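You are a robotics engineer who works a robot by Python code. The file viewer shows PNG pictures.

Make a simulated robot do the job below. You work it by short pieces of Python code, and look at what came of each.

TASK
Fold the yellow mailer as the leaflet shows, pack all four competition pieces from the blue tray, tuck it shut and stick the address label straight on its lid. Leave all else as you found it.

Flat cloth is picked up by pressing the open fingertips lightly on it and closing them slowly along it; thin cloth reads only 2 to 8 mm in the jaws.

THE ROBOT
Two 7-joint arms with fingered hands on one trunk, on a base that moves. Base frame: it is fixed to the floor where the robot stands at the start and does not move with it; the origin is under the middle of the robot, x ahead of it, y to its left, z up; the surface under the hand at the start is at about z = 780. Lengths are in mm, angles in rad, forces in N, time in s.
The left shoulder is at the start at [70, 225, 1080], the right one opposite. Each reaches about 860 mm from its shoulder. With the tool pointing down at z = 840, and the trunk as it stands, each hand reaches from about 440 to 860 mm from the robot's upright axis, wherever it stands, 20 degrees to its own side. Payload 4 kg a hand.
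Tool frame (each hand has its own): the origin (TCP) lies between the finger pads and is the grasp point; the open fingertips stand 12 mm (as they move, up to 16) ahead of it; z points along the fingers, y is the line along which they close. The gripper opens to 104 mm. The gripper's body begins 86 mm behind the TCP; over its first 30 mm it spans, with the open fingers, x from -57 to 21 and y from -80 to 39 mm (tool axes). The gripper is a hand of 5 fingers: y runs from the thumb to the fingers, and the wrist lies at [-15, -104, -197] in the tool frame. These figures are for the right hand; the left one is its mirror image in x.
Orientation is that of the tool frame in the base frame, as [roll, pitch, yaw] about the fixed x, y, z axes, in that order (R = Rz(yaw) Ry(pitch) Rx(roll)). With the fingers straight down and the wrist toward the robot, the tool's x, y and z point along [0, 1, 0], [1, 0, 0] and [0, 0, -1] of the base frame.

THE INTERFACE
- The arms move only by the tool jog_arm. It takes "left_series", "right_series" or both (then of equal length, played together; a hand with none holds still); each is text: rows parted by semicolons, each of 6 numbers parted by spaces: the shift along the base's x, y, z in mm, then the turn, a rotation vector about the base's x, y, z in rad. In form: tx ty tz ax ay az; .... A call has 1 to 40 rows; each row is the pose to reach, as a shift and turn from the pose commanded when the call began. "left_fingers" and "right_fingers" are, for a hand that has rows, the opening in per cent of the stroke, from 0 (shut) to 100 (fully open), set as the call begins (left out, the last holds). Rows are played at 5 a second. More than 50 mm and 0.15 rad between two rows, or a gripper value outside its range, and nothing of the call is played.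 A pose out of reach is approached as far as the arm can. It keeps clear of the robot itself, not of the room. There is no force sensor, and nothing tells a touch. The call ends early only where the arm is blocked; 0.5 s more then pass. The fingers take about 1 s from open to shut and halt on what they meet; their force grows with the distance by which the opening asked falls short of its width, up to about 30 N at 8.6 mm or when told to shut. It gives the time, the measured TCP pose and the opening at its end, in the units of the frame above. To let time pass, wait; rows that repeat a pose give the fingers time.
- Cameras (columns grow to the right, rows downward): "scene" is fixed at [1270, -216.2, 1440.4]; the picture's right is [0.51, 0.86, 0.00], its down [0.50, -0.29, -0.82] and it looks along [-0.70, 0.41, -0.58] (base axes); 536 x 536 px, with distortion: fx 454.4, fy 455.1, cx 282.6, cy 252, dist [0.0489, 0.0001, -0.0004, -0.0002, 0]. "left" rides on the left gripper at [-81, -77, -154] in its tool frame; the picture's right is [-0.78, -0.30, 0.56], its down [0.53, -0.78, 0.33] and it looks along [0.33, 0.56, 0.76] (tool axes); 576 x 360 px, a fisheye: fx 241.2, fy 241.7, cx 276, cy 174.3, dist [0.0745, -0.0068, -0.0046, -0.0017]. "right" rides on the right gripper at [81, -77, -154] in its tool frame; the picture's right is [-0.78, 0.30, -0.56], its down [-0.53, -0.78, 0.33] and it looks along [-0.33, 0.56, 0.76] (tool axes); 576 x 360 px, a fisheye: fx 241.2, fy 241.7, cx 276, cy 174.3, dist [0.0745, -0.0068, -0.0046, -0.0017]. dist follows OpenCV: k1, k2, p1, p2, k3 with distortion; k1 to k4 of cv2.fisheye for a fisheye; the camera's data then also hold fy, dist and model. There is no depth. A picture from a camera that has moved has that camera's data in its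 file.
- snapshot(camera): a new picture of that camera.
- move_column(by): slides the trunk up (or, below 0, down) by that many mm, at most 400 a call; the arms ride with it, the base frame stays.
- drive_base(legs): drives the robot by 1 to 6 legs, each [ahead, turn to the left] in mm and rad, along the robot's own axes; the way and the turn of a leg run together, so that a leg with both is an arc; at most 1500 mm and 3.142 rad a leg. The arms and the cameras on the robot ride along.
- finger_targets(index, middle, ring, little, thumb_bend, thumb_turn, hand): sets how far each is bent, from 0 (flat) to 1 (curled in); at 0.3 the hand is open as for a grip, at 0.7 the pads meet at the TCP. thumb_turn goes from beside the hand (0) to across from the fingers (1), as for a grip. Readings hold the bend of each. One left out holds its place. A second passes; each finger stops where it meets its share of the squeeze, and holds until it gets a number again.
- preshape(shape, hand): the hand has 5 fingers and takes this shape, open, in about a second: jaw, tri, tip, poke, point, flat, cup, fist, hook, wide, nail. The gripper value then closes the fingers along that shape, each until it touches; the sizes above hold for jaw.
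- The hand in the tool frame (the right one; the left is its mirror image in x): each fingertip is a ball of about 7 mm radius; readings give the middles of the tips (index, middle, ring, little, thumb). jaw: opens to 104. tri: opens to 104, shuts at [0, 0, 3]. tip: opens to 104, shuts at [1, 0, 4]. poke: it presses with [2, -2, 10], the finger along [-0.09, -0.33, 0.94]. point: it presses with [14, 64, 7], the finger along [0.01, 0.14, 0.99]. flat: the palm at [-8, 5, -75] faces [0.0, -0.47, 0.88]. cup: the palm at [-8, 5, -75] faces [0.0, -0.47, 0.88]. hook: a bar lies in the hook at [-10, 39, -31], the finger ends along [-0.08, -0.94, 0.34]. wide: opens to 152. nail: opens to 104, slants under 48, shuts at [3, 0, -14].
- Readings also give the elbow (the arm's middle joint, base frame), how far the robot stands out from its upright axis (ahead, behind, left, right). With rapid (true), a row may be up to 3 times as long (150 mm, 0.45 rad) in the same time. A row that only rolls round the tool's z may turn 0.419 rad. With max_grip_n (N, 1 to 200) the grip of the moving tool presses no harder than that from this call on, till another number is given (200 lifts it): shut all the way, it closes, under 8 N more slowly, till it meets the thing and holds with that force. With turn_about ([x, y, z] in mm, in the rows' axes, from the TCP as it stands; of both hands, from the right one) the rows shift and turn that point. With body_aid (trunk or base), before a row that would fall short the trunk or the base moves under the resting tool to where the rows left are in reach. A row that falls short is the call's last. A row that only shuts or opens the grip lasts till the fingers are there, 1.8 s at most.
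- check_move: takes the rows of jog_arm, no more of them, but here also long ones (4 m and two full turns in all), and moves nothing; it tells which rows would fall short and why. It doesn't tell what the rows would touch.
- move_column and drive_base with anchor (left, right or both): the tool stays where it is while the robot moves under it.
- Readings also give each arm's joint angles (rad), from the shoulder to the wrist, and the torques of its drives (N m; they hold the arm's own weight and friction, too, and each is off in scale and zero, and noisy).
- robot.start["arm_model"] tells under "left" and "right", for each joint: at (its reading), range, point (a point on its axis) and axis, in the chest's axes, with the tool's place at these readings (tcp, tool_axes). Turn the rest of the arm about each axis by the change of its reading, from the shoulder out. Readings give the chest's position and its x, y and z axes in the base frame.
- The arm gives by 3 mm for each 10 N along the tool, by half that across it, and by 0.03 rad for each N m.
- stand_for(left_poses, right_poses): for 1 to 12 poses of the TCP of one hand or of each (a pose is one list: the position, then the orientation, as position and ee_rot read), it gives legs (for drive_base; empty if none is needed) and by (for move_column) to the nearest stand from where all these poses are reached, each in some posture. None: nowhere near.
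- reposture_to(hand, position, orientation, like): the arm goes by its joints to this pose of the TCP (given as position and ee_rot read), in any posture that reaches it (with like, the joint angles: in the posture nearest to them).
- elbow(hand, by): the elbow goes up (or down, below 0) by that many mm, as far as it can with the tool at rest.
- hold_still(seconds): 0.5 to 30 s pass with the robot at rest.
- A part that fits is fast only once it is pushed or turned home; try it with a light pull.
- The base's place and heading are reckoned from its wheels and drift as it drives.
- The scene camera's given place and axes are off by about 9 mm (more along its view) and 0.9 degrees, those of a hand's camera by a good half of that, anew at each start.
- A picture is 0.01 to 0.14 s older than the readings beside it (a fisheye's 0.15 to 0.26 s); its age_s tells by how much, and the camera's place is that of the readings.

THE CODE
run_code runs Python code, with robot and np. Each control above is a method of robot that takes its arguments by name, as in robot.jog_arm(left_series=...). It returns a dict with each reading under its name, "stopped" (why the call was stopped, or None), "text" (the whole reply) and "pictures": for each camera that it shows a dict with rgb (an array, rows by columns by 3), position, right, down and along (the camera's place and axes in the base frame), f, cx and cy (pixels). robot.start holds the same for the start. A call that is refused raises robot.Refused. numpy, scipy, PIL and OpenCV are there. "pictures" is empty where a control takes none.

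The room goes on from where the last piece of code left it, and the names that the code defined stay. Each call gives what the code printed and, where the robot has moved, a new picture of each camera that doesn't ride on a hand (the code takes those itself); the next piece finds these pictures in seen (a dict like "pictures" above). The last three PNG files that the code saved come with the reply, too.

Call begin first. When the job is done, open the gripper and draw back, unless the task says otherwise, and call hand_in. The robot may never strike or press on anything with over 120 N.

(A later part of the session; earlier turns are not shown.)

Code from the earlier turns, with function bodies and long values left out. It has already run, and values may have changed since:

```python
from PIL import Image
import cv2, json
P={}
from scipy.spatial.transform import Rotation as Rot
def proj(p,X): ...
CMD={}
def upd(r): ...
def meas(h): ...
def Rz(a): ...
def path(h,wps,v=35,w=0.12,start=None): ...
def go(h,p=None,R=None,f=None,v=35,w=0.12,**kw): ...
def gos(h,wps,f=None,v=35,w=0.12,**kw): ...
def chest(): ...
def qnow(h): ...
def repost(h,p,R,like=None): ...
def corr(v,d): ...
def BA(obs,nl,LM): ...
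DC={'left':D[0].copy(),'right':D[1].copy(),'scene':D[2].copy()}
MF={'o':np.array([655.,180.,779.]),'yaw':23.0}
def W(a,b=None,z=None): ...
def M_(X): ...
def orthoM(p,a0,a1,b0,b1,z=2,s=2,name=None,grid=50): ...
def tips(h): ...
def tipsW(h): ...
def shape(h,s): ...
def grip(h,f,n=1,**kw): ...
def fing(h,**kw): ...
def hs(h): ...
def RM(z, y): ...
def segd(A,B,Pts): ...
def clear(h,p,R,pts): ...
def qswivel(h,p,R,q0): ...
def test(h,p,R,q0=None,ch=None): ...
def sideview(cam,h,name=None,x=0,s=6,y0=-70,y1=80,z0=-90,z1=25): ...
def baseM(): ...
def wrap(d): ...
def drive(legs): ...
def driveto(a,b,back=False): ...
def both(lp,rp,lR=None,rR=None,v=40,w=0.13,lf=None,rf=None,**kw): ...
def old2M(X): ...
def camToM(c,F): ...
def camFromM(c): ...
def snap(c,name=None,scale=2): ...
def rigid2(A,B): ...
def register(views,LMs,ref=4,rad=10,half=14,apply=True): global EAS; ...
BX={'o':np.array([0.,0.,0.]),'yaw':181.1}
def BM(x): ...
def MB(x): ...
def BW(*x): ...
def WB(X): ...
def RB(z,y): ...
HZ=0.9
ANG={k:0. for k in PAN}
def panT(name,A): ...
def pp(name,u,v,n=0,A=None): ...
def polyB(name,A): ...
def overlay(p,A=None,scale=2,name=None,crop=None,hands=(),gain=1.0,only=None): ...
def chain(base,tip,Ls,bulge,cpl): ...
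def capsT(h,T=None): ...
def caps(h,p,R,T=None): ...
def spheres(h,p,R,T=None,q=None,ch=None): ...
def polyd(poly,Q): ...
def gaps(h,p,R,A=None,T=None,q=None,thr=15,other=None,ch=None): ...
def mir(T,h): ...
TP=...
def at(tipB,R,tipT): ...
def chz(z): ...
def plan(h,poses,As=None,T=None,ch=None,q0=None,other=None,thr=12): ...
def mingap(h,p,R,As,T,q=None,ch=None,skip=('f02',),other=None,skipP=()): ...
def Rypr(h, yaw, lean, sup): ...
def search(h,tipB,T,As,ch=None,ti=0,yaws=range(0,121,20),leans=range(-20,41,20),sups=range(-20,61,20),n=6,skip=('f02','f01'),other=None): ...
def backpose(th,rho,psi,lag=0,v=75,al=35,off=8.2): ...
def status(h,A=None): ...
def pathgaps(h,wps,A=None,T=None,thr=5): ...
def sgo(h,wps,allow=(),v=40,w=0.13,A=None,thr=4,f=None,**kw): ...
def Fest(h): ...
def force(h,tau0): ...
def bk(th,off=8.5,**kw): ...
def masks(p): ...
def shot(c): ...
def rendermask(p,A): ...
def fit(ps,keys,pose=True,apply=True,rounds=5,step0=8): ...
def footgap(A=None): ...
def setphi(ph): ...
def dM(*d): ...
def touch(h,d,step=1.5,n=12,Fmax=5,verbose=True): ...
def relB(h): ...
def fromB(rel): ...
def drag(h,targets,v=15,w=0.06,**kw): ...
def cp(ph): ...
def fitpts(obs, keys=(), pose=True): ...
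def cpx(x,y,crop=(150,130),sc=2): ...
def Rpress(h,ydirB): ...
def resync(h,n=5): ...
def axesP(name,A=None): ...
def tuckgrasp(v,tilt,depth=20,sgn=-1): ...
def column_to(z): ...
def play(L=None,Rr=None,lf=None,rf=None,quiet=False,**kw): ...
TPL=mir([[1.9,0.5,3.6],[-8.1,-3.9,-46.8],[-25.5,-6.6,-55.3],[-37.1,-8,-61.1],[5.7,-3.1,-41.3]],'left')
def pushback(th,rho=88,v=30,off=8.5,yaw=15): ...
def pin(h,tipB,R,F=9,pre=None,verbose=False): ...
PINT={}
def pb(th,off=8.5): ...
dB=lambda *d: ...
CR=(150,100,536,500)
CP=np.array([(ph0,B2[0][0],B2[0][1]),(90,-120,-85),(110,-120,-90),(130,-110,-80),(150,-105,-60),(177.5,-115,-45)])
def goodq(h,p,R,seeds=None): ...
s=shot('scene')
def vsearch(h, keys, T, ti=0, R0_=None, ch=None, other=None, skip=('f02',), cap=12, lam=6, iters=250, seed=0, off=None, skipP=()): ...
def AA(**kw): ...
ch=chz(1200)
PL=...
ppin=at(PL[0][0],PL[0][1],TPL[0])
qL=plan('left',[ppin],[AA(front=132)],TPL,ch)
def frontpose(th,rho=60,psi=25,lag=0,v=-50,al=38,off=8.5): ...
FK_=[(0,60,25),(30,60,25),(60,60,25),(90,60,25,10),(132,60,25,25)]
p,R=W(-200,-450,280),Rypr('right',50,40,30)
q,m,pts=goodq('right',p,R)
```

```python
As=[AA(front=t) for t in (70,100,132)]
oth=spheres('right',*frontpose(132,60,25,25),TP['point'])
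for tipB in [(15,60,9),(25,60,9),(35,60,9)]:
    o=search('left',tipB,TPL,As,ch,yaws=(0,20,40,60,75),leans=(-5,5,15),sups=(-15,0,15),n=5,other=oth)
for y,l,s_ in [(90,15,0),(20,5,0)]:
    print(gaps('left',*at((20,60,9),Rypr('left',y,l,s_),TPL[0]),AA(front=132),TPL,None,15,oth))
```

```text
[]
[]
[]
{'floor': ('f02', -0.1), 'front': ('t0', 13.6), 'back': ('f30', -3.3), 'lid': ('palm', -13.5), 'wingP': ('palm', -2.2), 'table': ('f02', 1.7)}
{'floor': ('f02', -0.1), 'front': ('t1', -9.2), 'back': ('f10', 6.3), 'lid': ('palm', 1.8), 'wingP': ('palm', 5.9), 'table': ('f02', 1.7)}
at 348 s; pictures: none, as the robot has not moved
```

```python
for u,l,s_ in [(8,15,-5),(12,15,-8),(8,20,-5),(12,20,-10)]:
    p_=at((u,40,9),Rypr('left',88,l,s_),TPL[0])
    print(u,l,s_,gaps('left',*p_,AA(front=132),TPL,None,15,oth),gaps('left',*p_,AA(front=105),TPL,None,15).get('fearP'))
shape('right','point'); column_to(1200); resync('right',3); resync('left',3)
Rp=Rypr('left',88,17,-7)
sgo('left',[(W(-200,330,130),Rypr('left',50,25,0)),at((-10,60,130),Rp,TPL[0])])
T0=tips('left')[0]
gos('left',[at((0,40,50),Rp,T0),at((9,40,15),Rp,T0)],v=20)
def press(h,F=10):
    PINT[h]=Fest(h)[1]
    go(h,CMD[h][0]-[0,0,6+F*0.7],v=4,quiet=True)
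    for k in range(4):
        f=force(h,PINT[h])[2]
        if f>F-1.5: break
        go(h,CMD[h][0]-[0,0,min(3,(F-f)*0.9)],quiet=True)
    print('pin',h,'F',force(h,PINT[h]),'tip',WB(tipsW(h)[0]))
press('left',12); status('left')
TP['point']=tips('right').tolist()
p0,Rr0=frontpose(0,off=25)
sgo('right',[(p0+dB(-20,-220,150),Rypr('right',55,50,40)),(p0+dB(-10,-210,30),Rr0),(p0+dB(0,-150,0),Rr0),(p0,Rr0)])
status('right')
s=shot('scene'); fit([s],['back'],step0=2); overlay(s,name='s.png',crop=CR);
```

```text
8 15 -5 {'floor': ('f02', -0.1), 'front': ('t0', -4.9), 'back': ('f30', 14.7), 'lid': ('palm', 7.1), 'fearP': ('t0', 7.8), 'table': ('f02', 1.7)} None
12 15 -8 {'floor': ('f02', -0.1), 'front': ('t0', -3.6), 'back': ('f30', 14.0), 'lid': ('palm', 8.3), 'fearP': ('t0', 8.9), 'table': ('f02', 1.7)} None
8 20 -5 {'floor': ('f02', -0.1), 'front': ('t0', -5.0), 'lid': ('palm', 8.1), 'fearP': ('t0', 5.7), 'table': ('f02', 1.7)} None
12 20 -10 {'floor': ('f02', -0.1), 'front': ('t0', -7.5), 'lid': ('palm', 12.9), 'fearP': ('t0', 5.2), 'table': ('f02', 1.7)} None
column [1127.4, 431.4, 1198.4] None [array([ 1.7,  0.3, -2.9]), array([-1.6,  2.1, -0.6])]
resync right [-0.57  0.37 -1.03] [-0.6   0.68 -2.25]
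resync left [ 0.62 -0.09 -2.63] [-1.23  1.08 -1.98]
left t 358.9 pos [717.2 222.5 911.1] err [ 0.5   2.43 -1.69] rot err [-0.001, -0.01, 0.0] w 0.0 elb [1049.1, 8.7, 941.0]
left t 360.8 pos [693.2 234.6 796.8] err [ 0.23  0.12 -0.57] rot err [0.001, -0.009, 0.0] w 0.0 elb [1058.1, 39.7, 919.2]
pin left F [ 2.06 -0.18 16.32] tip [10.06 38.9  11.15]
left tipB [10.1 38.9 11.2] thumbB [-1.3 54.6 50.1] q [ 0.36  0.4  -0.55  1.62  1.31 -1.15 -1.17] elb [-395.  294.  138.] {'floor': ('f02', 2.1), 'table': ('f02', 3.9)}
right t 367.5 pos [869.1 395.5 747. ] err [0.76 3.78 1.76] rot err [-0.0, -0.002, 0.001] w 96.0 elb [1007.5, 658.2, 872.3]
right tipB [-139.1  -53.5  -22.4] thumbB [-157.2  -88.4  -35.4] q [-0.17  0.1  -0.24  0.83  2.44 -1.66 -0.61] elb [-536. -310.   93.] {}
fit {'back': 93.6} [-119.6  -44.6    0. ] 355.8
at 368 s; pictures: scene, s.png
```

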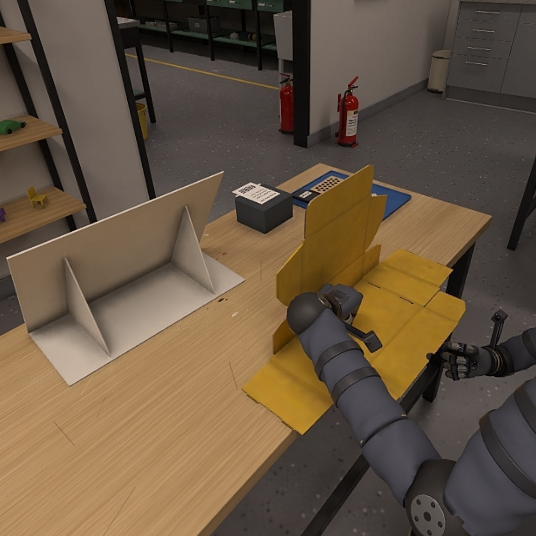

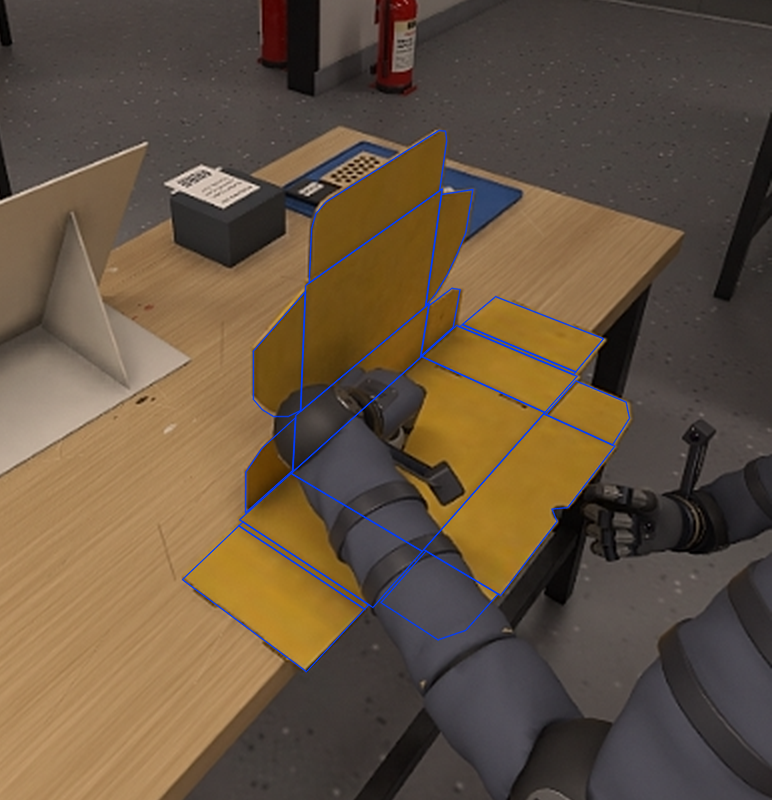

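```python
def fp(th,off=8.5): return frontpose(th,60,25,np.interp(th,[60,90,132],[0,10,25]),off=off)
play(Rr=[fp(t) for t in np.arange(0,61,5)],quiet=True); print(force('left',PINT['left']))
ANG['front']=60; s=shot('scene'); fit([s],['front'],step0=2)
play(Rr=[fp(t) for t in np.arange(64,125,5)]+[fp(124)]*4); print(force('left',PINT['left']))
ANG['front']=122; s=shot('scene'); fit([s],['front'],step0=2); s1=overlay(s,crop=CR)
play(Rr=[fp(t) for t in np.arange(119,64,-5)]); upd(robot.hold_still(seconds=1))
ANG['front']=86; s=shot('scene'); fit([s],['front','back'],step0=4); s2=overlay(s,crop=CR)
Image.fromarray(np.hstack([s1,s2])).save('s.png'); overlay(shot('right'),name='r.png');overlay(shot('left'),name='l.png');
```

```text
[ 1.31  2.24 16.44]
fit {'front': 54.5} [-117.6  -44.6    0. ] 356.4
right t 374.1 pos [724.6 356.  898.2] err [3.04 0.66 3.32] rot err [0.003, -0.01, 0.0] w 0.0 elb [810.2, 852.1, 1048.8]
[ 2.75 -0.13 15.61]
fit {'front': 122.0} [-117.6  -44.6    0. ] 356.4
right t 377.1 pos [811.8 379.4 883.4] err [1.47 1.21 0.01] rot err [0.003, 0.003, -0.006] w 96.0 elb [1114.0, 789.4, 945.4]
fit {'front': 78.0, 'back': 93.6} [-117.6  -44.6    0. ] 356.4
at 378 s; pictures: scene, s.png, r.png, l.png
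```

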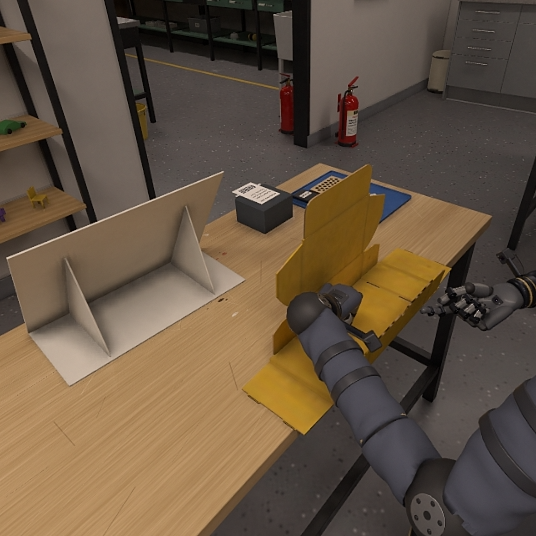

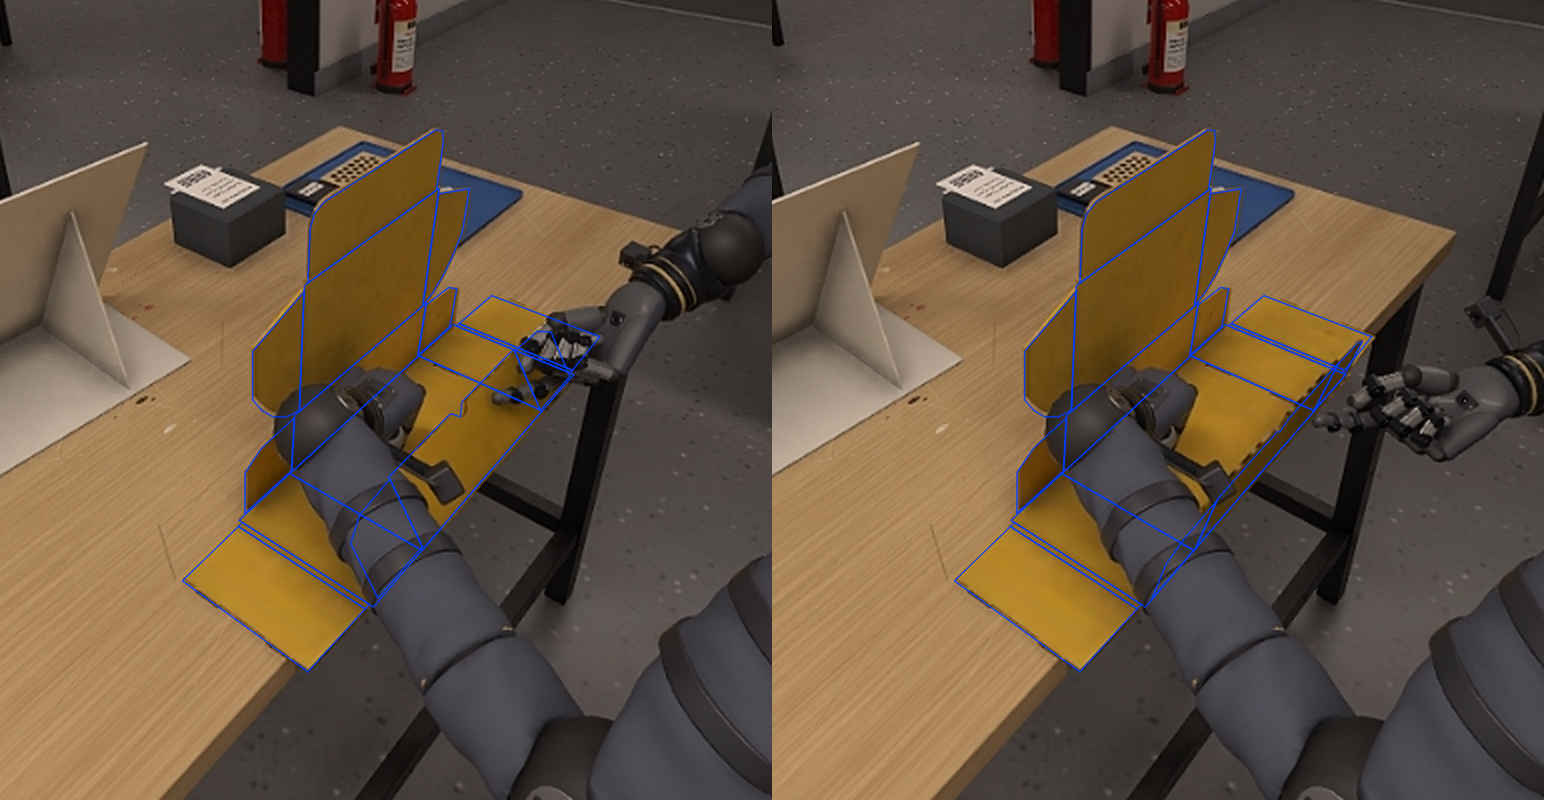

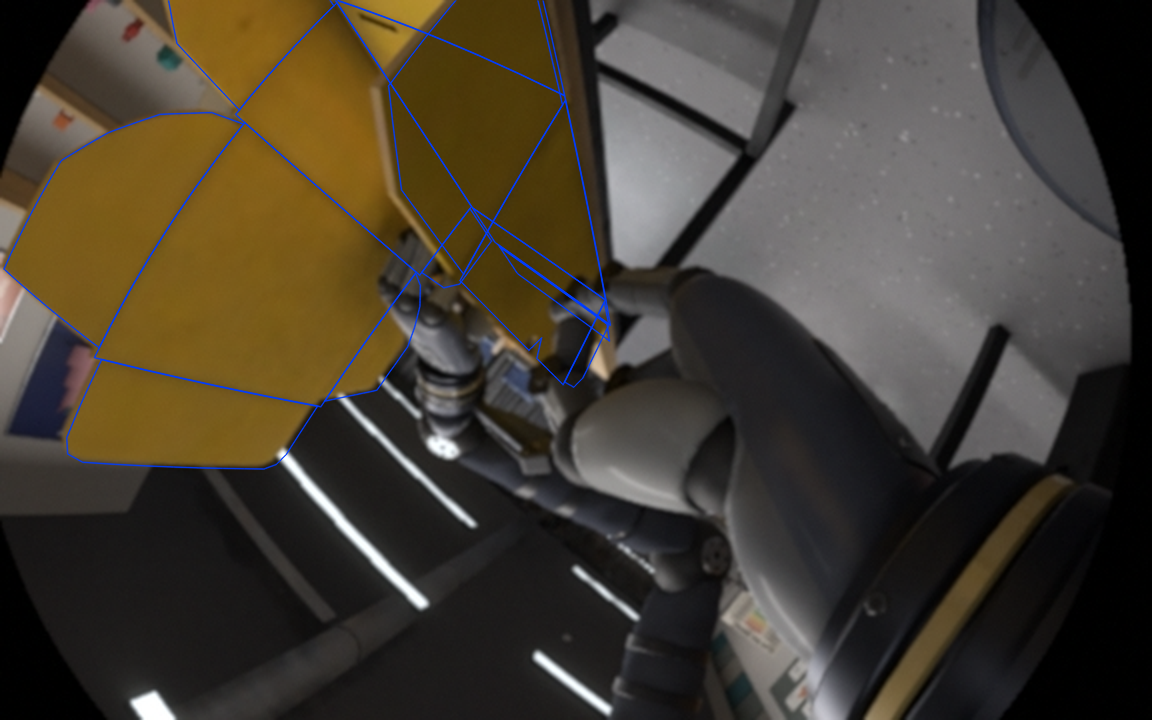

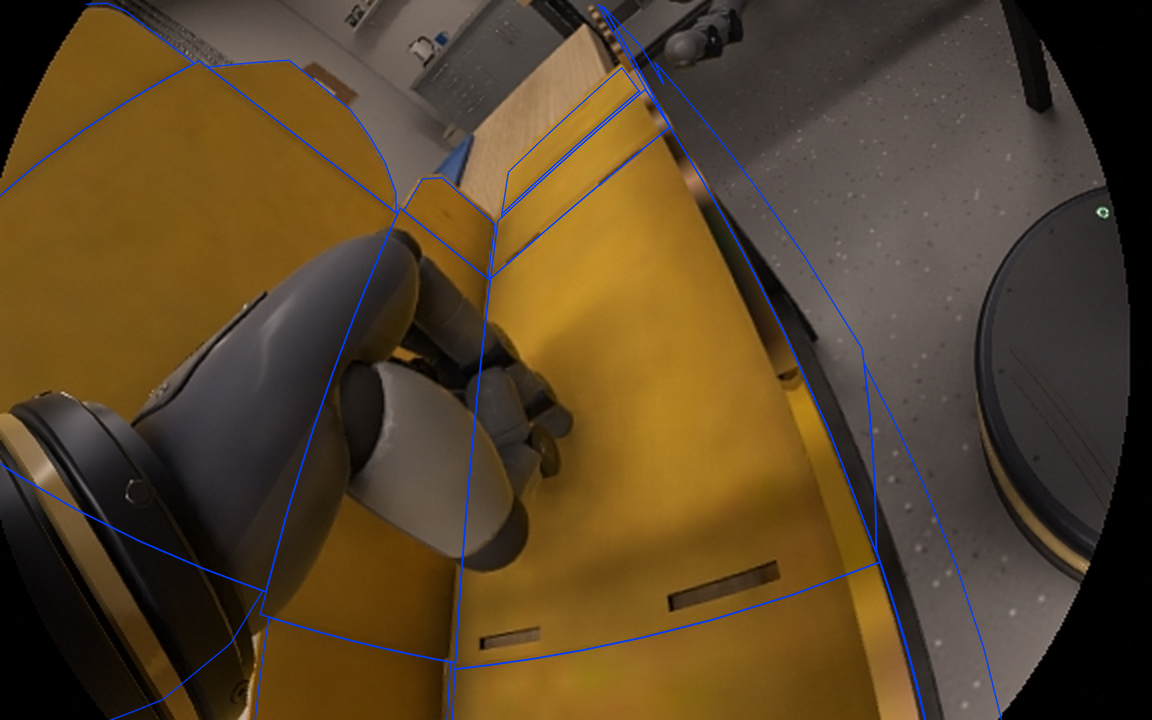

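```python
def edgefit(cam,uvs,panel,f0,f1,key,lo=40,hi=140):
    best=None
    for t in np.arange(lo,hi,0.5):
        A=AA(**{key:t}); Q=proj(cam,BW(np.linspace(pp(panel,*f0,0,A),pp(panel,*f1,0,A),200)))
        e=np.mean([np.linalg.norm(Q-np.array(uv),axis=1).min() for uv in uvs])
        if best is None or e<best[0]: best=(e,t)
    print(key,best[1],'err',round(best[0],1)); return best[1]
edgefit(P['left'],[(845/2,510/2),(822/2,440/2),(745/2,290/2)],'front',(-155.5,-118),(-155.5,118),'front')
edgefit(P['right'],[(384/2,150/2),(380/2,95/2)],'fearN',(-137,-190.5),(-150,-168),'front')
fitpts([(P['right'],(381/2,88/2),'fearN',(-137,-190.5)),(P['right'],(392/2,192/2),'fearN',(-150,-168))],['front'],pose=False)
```

```text
front 84.0 err 36.4
front 81.0 err 0.6
fitpts {'front': 79.6} [-117.6  -44.6    0. ] 356.4 [ 0.5 -2.2  1.2 -2.7]
at 378 s; pictures: none, as the robot has not moved
```

```python
ANG['front']=81
go('left',CMD['left'][0]+[0,0,22],quiet=True)
Rp=Rypr('left',88,17,-2); gos('left',[at((15,40,15),Rp,T0)],v=10); press('left',10)
print(gaps('left',*meas('left'),AA(front=133),None,None,12))
play(Rr=[fp(t) for t in np.arange(69,133,6)]+[fp(133)]*4+[fp(t) for t in np.arange(128,64,-6)]); upd(robot.hold_still(seconds=1))
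ANG['front']=88; s=shot('scene'); fit([s],['back'],step0=2)
overlay(s,crop=CR,name='s.png'); overlay(shot('right'),name='r.png',only=['front','fearN','fearP','lid']);overlay(shot('left'),name='l.png',only=['front','fearN','fearP','floor']);
```

```text
left t 379.6 pos [686.9 231.3 797.7] err [ 1.36 -0.28  0.52] rot err [0.003, -0.005, -0.002] w 0.0 elb [1038.2, 36.5, 925.5]
pin left F [-4.75 -0.58 14.95] tip [14.14 39.91  9.66]
{'floor': ('f02', 0.6), 'front': ('t0', 4.0), 'back': ('f30', 4.6), 'lid': ('palm', -4.4), 'wingP': ('wrist', 11.2), 'table': ('f02', 2.4)}
right t 387.3 pos [812.2 379.9 884. ] err [0.41 1.33 1.53] rot err [-0.003, 0.003, -0.005] w 0.0 elb [902.7, 863.9, 991.9]
fit {'back': 93.4} [-117.9  -45.6    0. ] 356.4
at 388 s; pictures: scene, s.png, r.png, l.png
```

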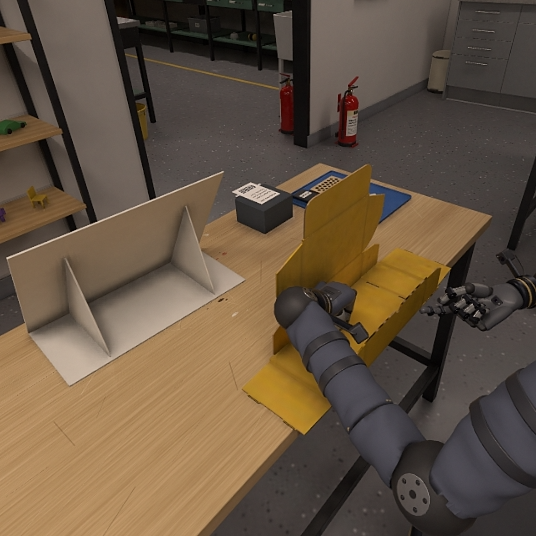

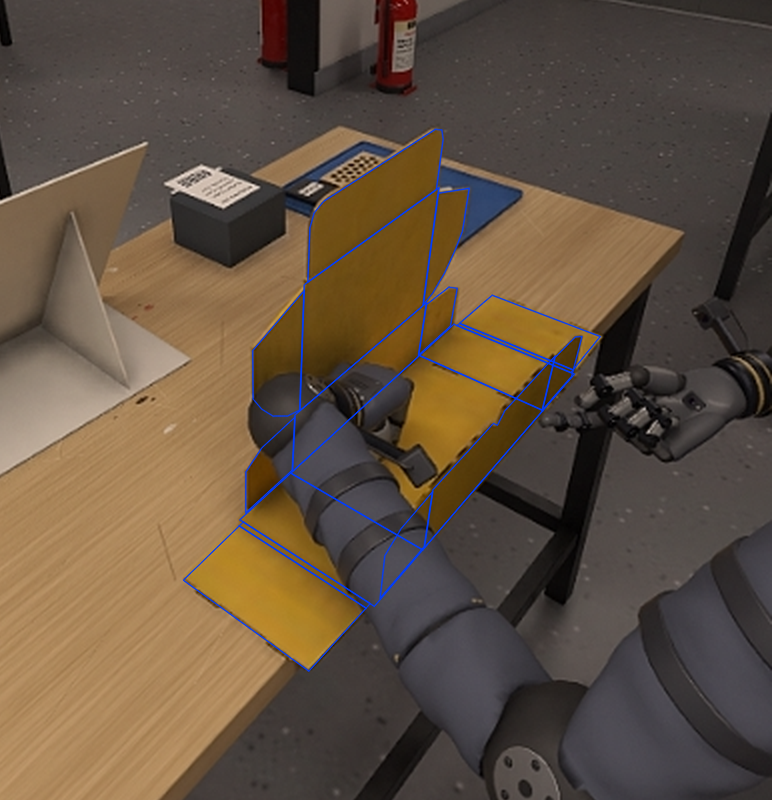

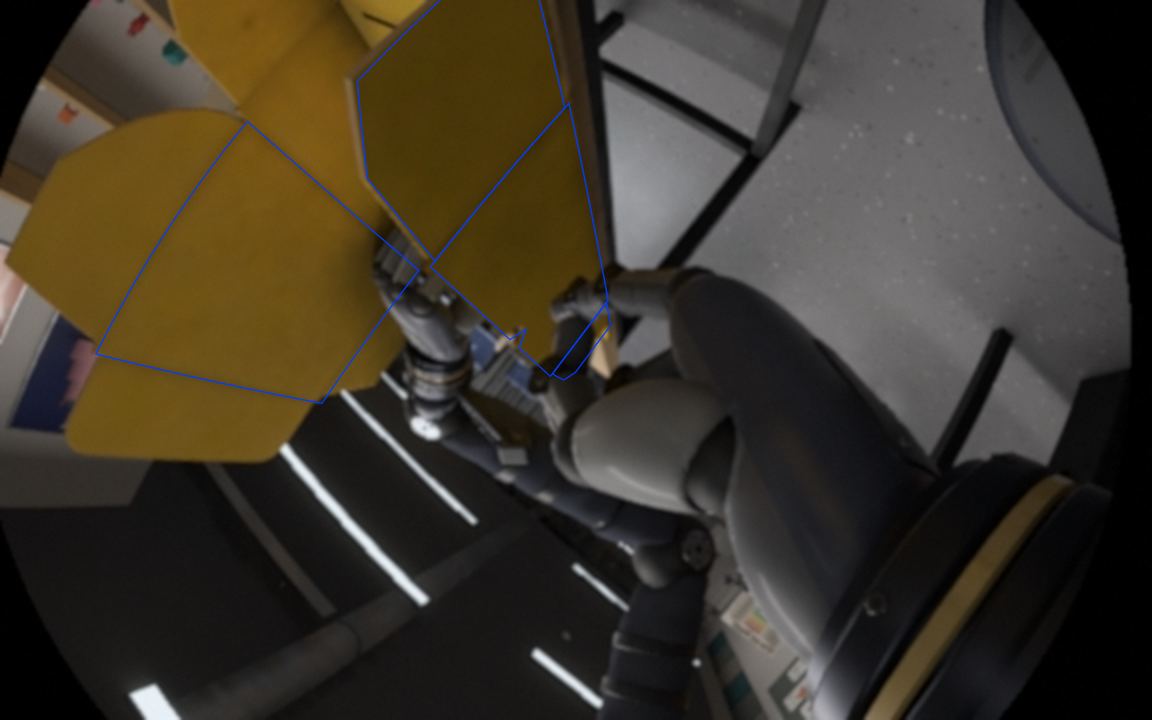

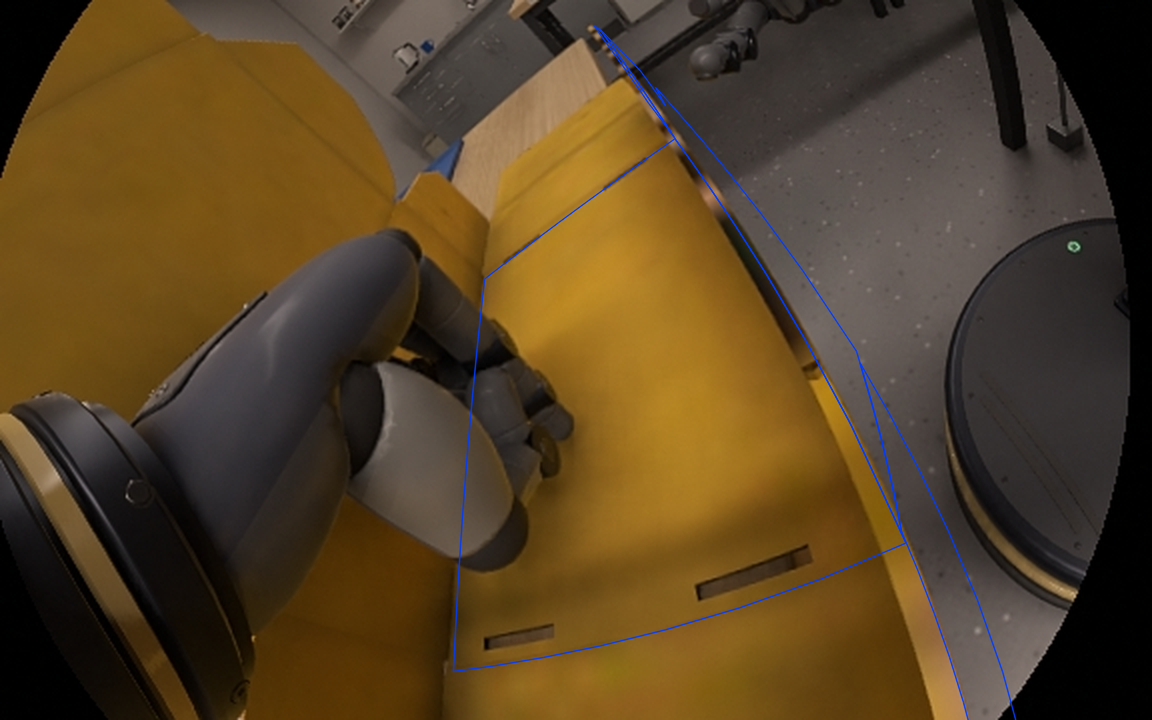

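```python
HZ=1.5; ANG['front']=89
def eartip(name,ph,rad=52,z=50,off=9):
    u0=(77.5+z)*(1 if name[0]=='b' else -1); s_=1 if name[-1]=='P' else -1
    return pp(name,u0,s_*(118.5+rad),-off,AA(**{name:ph}))
oth=spheres('left',*meas('left'),None,qnow('left'))
TR=np.array(TP['poke'])
phs=[0,30,60,90,115,136]
KB=vsearch('right',[(eartip('bearN',t,z=45,rad=55),[AA(bearN=t)]) for t in phs],TR,R0_=Rypr('right',95,45,0),other=oth,cap=9)
KF=vsearch('right',[(eartip('fearN',t),[AA(bearN=93,fearN=t)]) for t in phs],TR,R0_=Rypr('right',50,35,0),other=oth,cap=9)
plan('right',[at(t,R,TR[0]) for t,R in KB],[AA(bearN=t) for t in phs],TR,other=oth,thr=7);
plan('right',[at(t,R,TR[0]) for t,R in KF],[AA(bearN=93,fearN=t) for t in phs],TR,other=oth,thr=7);
```

```text
[  84. -174.   47.] gap 9.0 z [-0.26  0.42 -0.87] y [0.51 0.82 0.25] turn 46
[  55. -171.   45.] gap 9.9 z [-0.31  0.43 -0.85] y [0.55 0.81 0.21] turn 5
[  32. -154.   44.] gap 9.0 z [-0.05  0.69 -0.72] y [0.63 0.58 0.51] turn 22
[  20. -128.   43.] gap 9.2 z [ 0.05  0.73 -0.68] y [0.6  0.52 0.6 ] turn 7
[  21. -103.   43.] gap 8.9 z [ 0.14  0.79 -0.59] y [0.65 0.38 0.66] turn 9
[ 30. -85.  44.] gap 9.0 z [ 0.43  0.64 -0.64] y [0.44 0.47 0.77] turn 23
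[ -87. -170.   51.] gap 9.1 z [ 0.53  0.44 -0.72] y [0.38 0.64 0.67] turn 13
[ -60. -168.   52.] gap 9.3 z [ 0.53  0.44 -0.72] y [0.38 0.64 0.67] turn 0
[ -38. -152.   52.] gap 9.2 z [ 0.57  0.5  -0.65] y [0.34 0.57 0.75] turn 6
[ -26. -128.   52.] gap 8.9 z [ 0.52  0.65 -0.55] y [0.33 0.45 0.83] turn 12
[ -27. -105.   52.] gap 8.9 z [ 0.35  0.77 -0.54] y [0.45 0.37 0.81] turn 15
[-36. -87.  52.] gap 9.6 z [ 0.07  0.81 -0.59] y [0.52 0.47 0.71] turn 17
0 e0 m0.78 elb [-348. -466.  196.] wr [ -44. -401.  189.] {'bearN': ('f02', 0.8)}
1 e0 m0.80 elb [-367. -476.  192.] wr [ -66. -398.  185.] {'bearN': ('f02', 0.8)}
2 e0 m0.92 elb [-457. -457.  144.] wr [-151. -405.  128.] {'bearN': ('f02', 0.8)}
3 e0 m0.85 elb [-485. -422.  122.] wr [-178. -379.  109.] {'bearN': ('f02', 0.8)}
4 e0 m0.70 elb [-509. -377.  104.] wr [-200. -351.   85.] {'bearN': ('f02', 0.8)}
5 e0 m0.61 elb [-531. -349.   98.] wr [-223. -313.   90.] {'bearN': ('f02', 0.8)}
0 e0 m0.35 elb [-588. -546.  241.] wr [-360. -367.  129.] {'fearN': ('f02', 0.8)}
1 e0 m0.39 elb [-562. -549.  234.] wr [-333. -367.  130.] {'fearN': ('f02', 0.8)}
2 e0 m0.50 elb [-551. -531.  209.] wr [-313. -358.  107.] {'fearN': ('f02', 0.8)}
3 e0 m0.65 elb [-522. -520.  192.] wr [-288. -352.   76.] {'fearN': ('f02', 0.8)}
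4 e0 m0.70 elb [-488. -523.  196.] wr [-268. -343.   72.] {'fearN': ('f02', 0.8)}
5 e0 m0.74 elb [-424. -539.  230.] wr [-227. -344.   89.] {'fearN': ('f02', 0.8)}
at 388 s; pictures: none, as the robot has not moved
```

```python
from scipy.spatial.transform import Slerp
def keyR(K,xs):
    sl=Slerp(xs,Rot.from_matrix(np.array([k[1] for k in K]))); return lambda x: sl([np.clip(x,xs[0],xs[-1])]).as_matrix()[0]
def dense(h,poses,v=15,w=0.1): return path(h,poses,v,w)
sgo('right',[(CMD['right'][0]+dB(-20,-150,60),None)])
shape('right','poke'); TRp=tips('right')[0].copy(); print(TRp)
fB=keyR(KB,phs)
def eb(t,off=9): return at(eartip('bearN',t,z=45,rad=55,off=off),fB(t),TRp)
p0,R_=eb(0,20)
sgo('right',[(p0+dB(-100,-130,60),Rypr('right',70,35,0)),(p0+dB(0,-70,10),R_),(p0,R_)],thr=3)
play(Rr=dense('right',[eb(t) for t in list(range(0,134,9))+[134]])+[eb(134)]*4)
l1=overlay(shot('left'),AA(bearN=134),only=['bearN','floor'],crop=(130,0,380,200))
play(Rr=dense('right',[eb(t) for t in range(125,55,-10)])); upd(robot.hold_still(seconds=0.7))
ANG['bearN']=90
l2=overlay(shot('left'),only=['bearN','floor'],crop=(130,0,380,200)); Image.fromarray(np.hstack([l1,l2])).save('l.png')
s=shot('scene'); fit([s],[],step0=2); overlay(s,crop=CR,name='s.png'); overlay(shot('right'),name='r.png',only=['bearN','floor','back']);
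```

```text
right t 390.4 pos [794.  531.  941.2] err [ 0.24  2.18 -1.27] rot err [-0.003, 0.0, -0.006] w 0.0 elb [871.5, 927.8, 1157.2]
[2.5 4.  4.4]
right t 398.8 pos [553.4 426.2 827.8] err [-0.54 -1.41 -0.89] rot err [-0.003, -0.001, 0.003] w 0.0 elb [734.6, 775.7, 1053.3]
right t 404.8 pos [642.4 361.9 821.9] err [ 0.57  1.09 -0.59] rot err [0.001, 0.004, -0.001] w 0.0 elb [900.4, 802.1, 936.6]
right t 407.1 pos [624.9 422.6 824.3] err [-0.19  0.69  1.38] rot err [0.001, 0.003, 0.0] w 0.0 elb [816.4, 840.0, 1021.3]
fit {} [-113.6  -41.6    0. ] 356.4
at 408 s; pictures: scene, l.png, s.png, r.png
```

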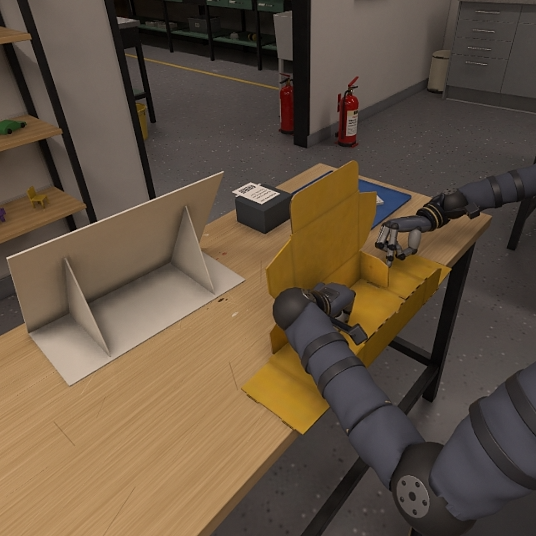

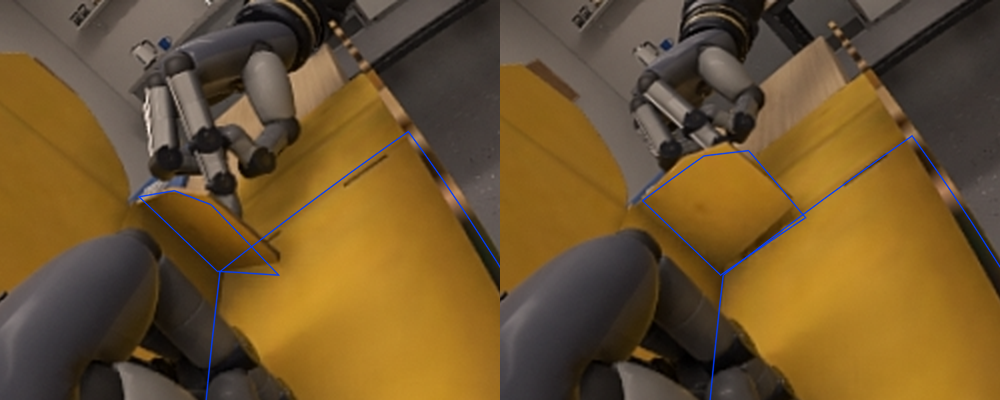

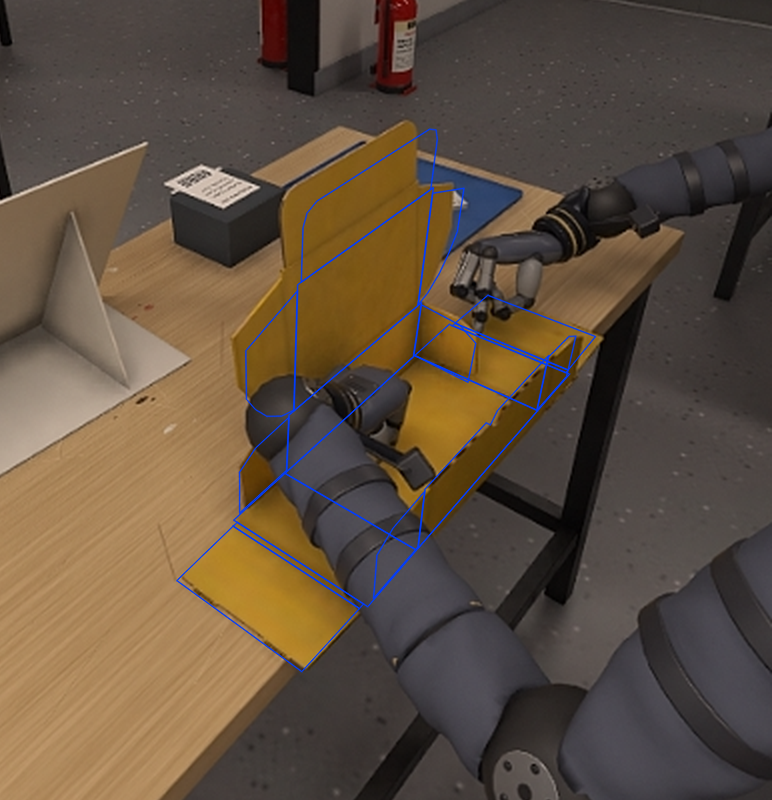

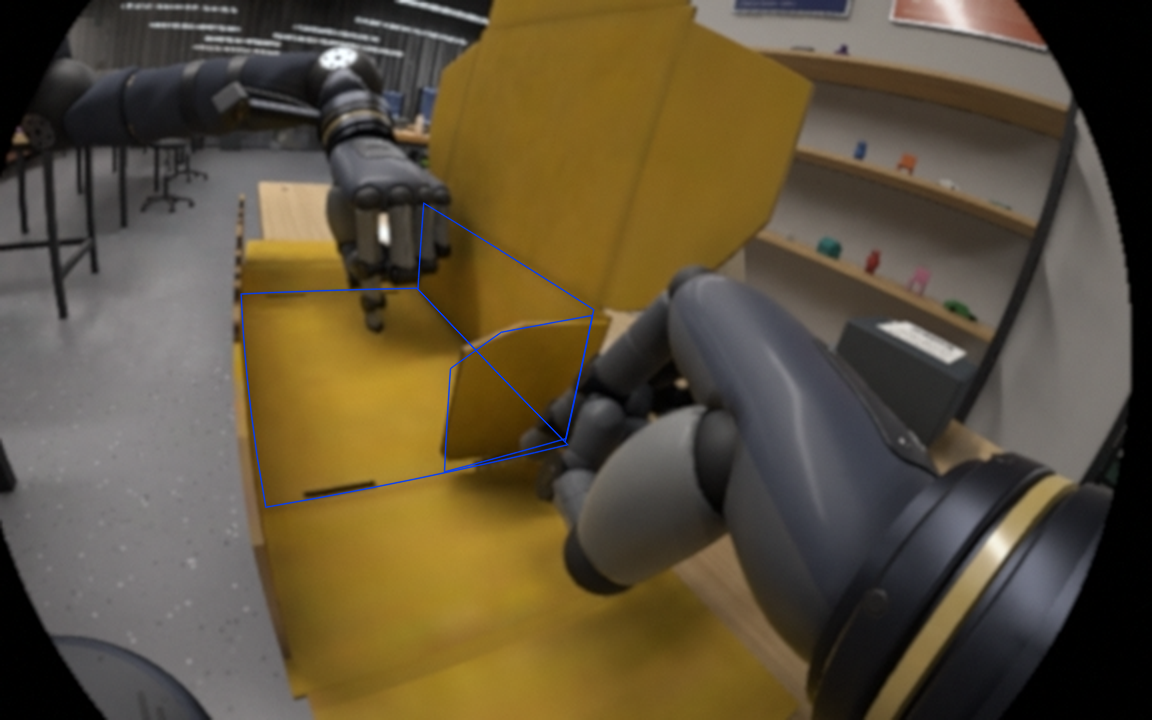

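```python
BX['o']=np.array([-117.9,-45.6,0]); ANG['back']=87; fit([s],['back','lid'],step0=2)
fitpts([(P['right'],(444/2,458/2),'bearN',(80,-190.5)),(P['left'],cpx(295,212,(130,0)),'bearN',(80,-190.5)),(P['right'],(465/2,350/2),'bearN',(137,-190.5))],['bearN'],pose=False)
play(Rr=dense('right',[eb(t) for t in list(range(65,138,9))+[138]])+[eb(138)]*3+dense('right',[eb(138)])[:0],quiet=True)
play(Rr=dense('right',[eb(t) for t in range(125,55,-10)]),quiet=True)
ANG['bearN']=94
fF=keyR(KF,phs)
def ef(t,off=9): return at(eartip('fearN',t,off=off),fF(t),TRp)
p0,R_=ef(0,20)
sgo('right',[(CMD['right'][0]+dB(0,-30,20),None),(CMD['right'][0]+dB(-20,-70,90),None),(p0+dB(-30,-50,90),R_),(p0+dB(-10,0,10),R_),(p0,R_)],thr=3)
play(Rr=dense('right',[ef(t) for t in list(range(0,137,9))+[137]])+[ef(137)]*3,quiet=True)
play(Rr=dense('right',[ef(t) for t in range(125,55,-10)]),quiet=True)
ANG['fearN']=93
sgo('right',[(CMD['right'][0]+dB(10,-30,40),Rypr('right',80,35,0))],thr=2); upd(robot.hold_still(seconds=0.7))
overlay(shot('left'),only=['bearN','fearN','floor'],crop=(130,0,420,200),name='l.png',scale=3)
s=shot('scene'); fit([s],['back'],step0=2); overlay(s,crop=CR,name='s.png'); overlay(shot('right'),name='r.png',only=['bearN','fearN','floor','back','front']);
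```

```text
fit {'back': 87.0, 'lid': -0.4} [-117.6  -44.4    0. ] 356.2
fitpts {'bearN': 90.7} [-117.6  -44.4    0. ] 356.2 [-2.5  2.2  1.2 -0.8 -2.9  1.2]
right t 418.1 pos [746.9 471.7 831.9] err [ 1.23 -0.45  0.52] rot err [-0.005, 0.0, 0.004] w 0.0 elb [889.9, 914.5, 1083.2]
right t 427.1 pos [673.1 462.2 871.3] err [ 0.57  0.12 -0.33] rot err [0.002, 0.002, 0.001] w 0.0 elb [782.8, 870.5, 1140.4]
fit {'back': 83.5} [-117.2  -45.8    0. ] 356.2
at 428 s; pictures: scene, l.png, s.png, r.png
```

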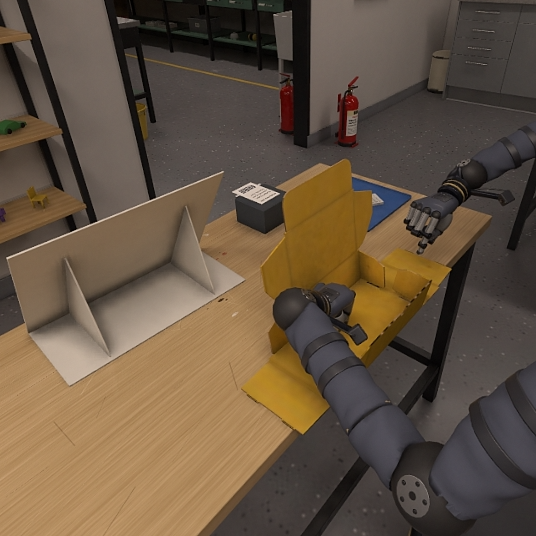

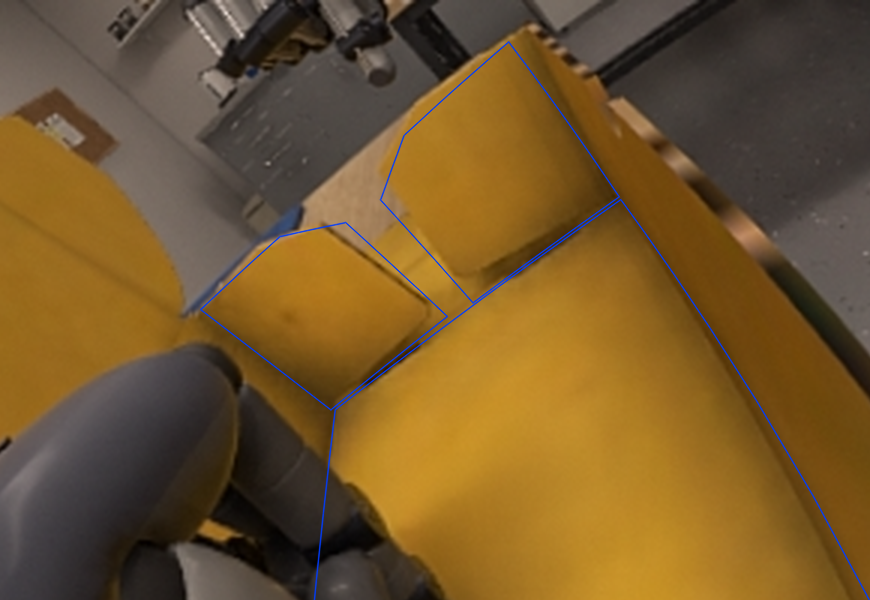

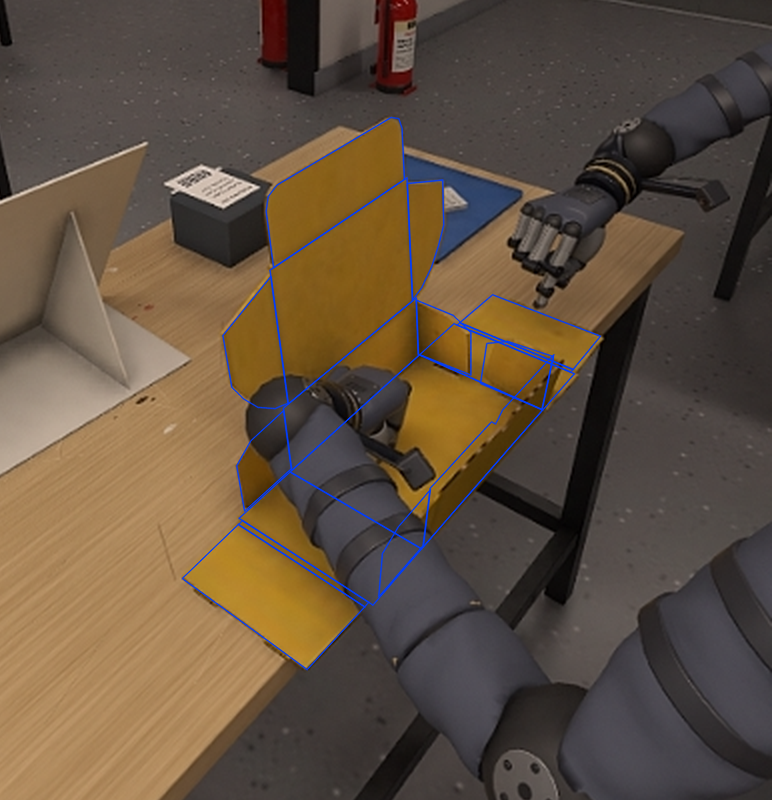

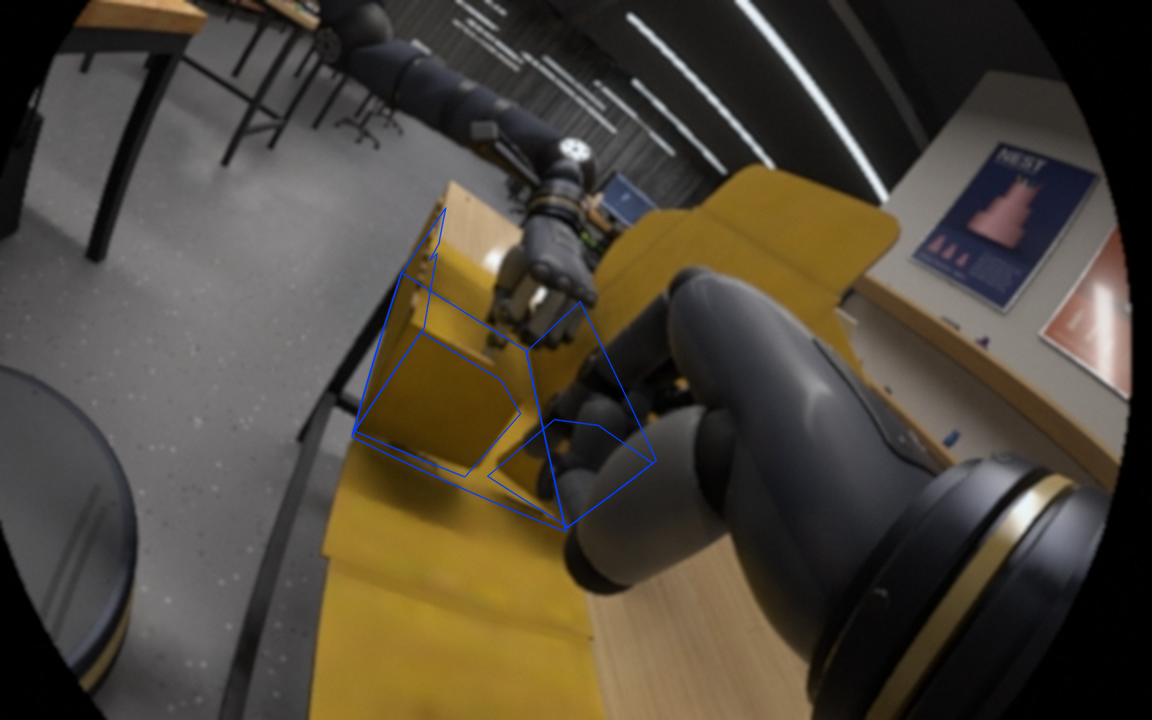

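```python
ANG['front']=83
go('left',CMD['left'][0]+[0,0,40],quiet=True)
sgo('left',[(CMD['left'][0]+dB(-15,40,90),None),(BW(-40,150,190),Rypr('left',60,10,0))],thr=0)
sgo('right',[(CMD['right'][0]+dB(-30,-60,80),None)])
upd(robot.hold_still(seconds=0.5))
def tipcheck(h,sc=4):
    v=snap(h); p,R=meas(h); raw=v['raw']; c=proj(v,tipsW(h)); x0,y0=int(c[:,0].mean())-75,100
    im=np.ascontiguousarray(np.array(Image.fromarray(np.clip(v['rgb'][y0:y0+220,x0:x0+150]*1.6,0,255).astype(np.uint8)).resize((150*sc,220*sc),Image.LANCZOS)))
    for cam,col in ((v,(255,0,0)),(raw,(0,255,0))):
        for X in tipsW(h)[[0,4]]:
            u=proj(cam,X)[0]; r=cam['f']*7/np.linalg.norm(X-cam['position'])
            cv2.circle(im,(int((u[0]-x0+0.5)*sc),int((u[1]-y0+0.5)*sc)),int(r*sc),col,1,cv2.LINE_AA)
    return im
ims=[tipcheck('left'),tipcheck('right')]
Image.fromarray(np.hstack(ims)).save('t.png')
overlay(shot('left'),name='l.png',only=['bearN','fearN','floor','back','front','sideN']);
s=shot('scene'); fit([s],['back','front'],step0=2); overlay(s,crop=CR,name='s.png');
```

```text
left t 430.5 pos [767.4 142.3 970.9] err [0.86 0.26 1.6 ] rot err [0.006, -0.005, 0.004] w 0.0 elb [1102.5, -47.4, 975.1]
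right t 431.5 pos [688.2 527.2 950.8] err [ 1.35 -0.41 -0.83] rot err [0.002, 0.004, -0.001] w 0.0 elb [847.6, 920.5, 1183.9]
Traceback (most recent call last):
  File "code79", line 15, in <module>
    ims=[tipcheck('left'),tipcheck('right')]
         ~~~~~~~~^^^^^^^^
  File "code79", line 8, in tipcheck
    v=snap(h); p,R=meas(h); raw=v['raw']; c=proj(v,tipsW(h)); x0,y0=int(c[:,0].mean())-75,100
                                ~^^^^^^^
KeyError: 'raw'
at 432 s; pictures: scene
```

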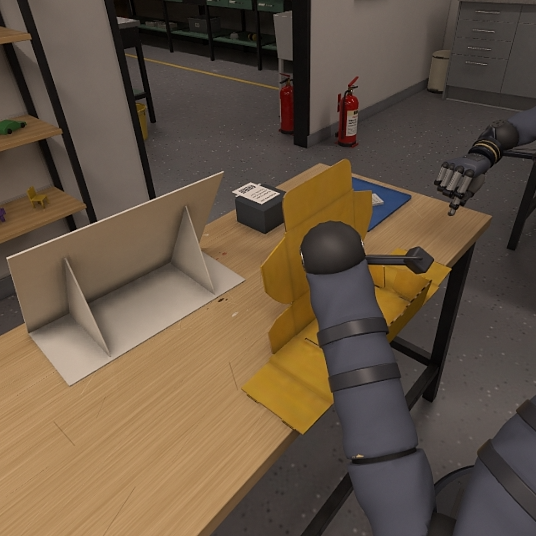

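```python
def tipcheck(h,sc=4,idx=(0,4)):
    raw=robot.snapshot(camera=h)['pictures'][h]; v=corr(raw,DC[h]); c=proj(v,tipsW(h)[list(idx)]); x0,y0=int(c[:,0].mean())-45,110
    im=np.ascontiguousarray(np.array(Image.fromarray(np.clip(v['rgb'][y0:y0+210,x0:x0+90]*1.6,0,255).astype(np.uint8)).resize((90*sc,210*sc),Image.LANCZOS)))
    for cam,col in ((v,(255,0,0)),(raw,(0,255,0))):
        for X in tipsW(h)[list(idx)]:
            u=proj(cam,X)[0]; r=cam['f']*7/np.linalg.norm(X-cam['position'])
            cv2.circle(im,(int((u[0]-x0+0.5)*sc),int((u[1]-y0+0.5)*sc)),int(r*sc),col,1,cv2.LINE_AA)
    return im
ims=[tipcheck('left',idx=(0,)),tipcheck('right',idx=(0,))]
for h in ('left','right'):
    shape(h,'jaw'); grip(h,70); upd(robot.hold_still(seconds=0.5)); ims.append(tipcheck(h)); shape(h,'poke')
Image.fromarray(np.hstack(ims)).save('t.png')
overlay(shot('left'),name='l.png',only=['bearN','fearN','floor','back','front','sideN']);
```

```text
at 441 s; pictures: scene, t.png, l.png
```

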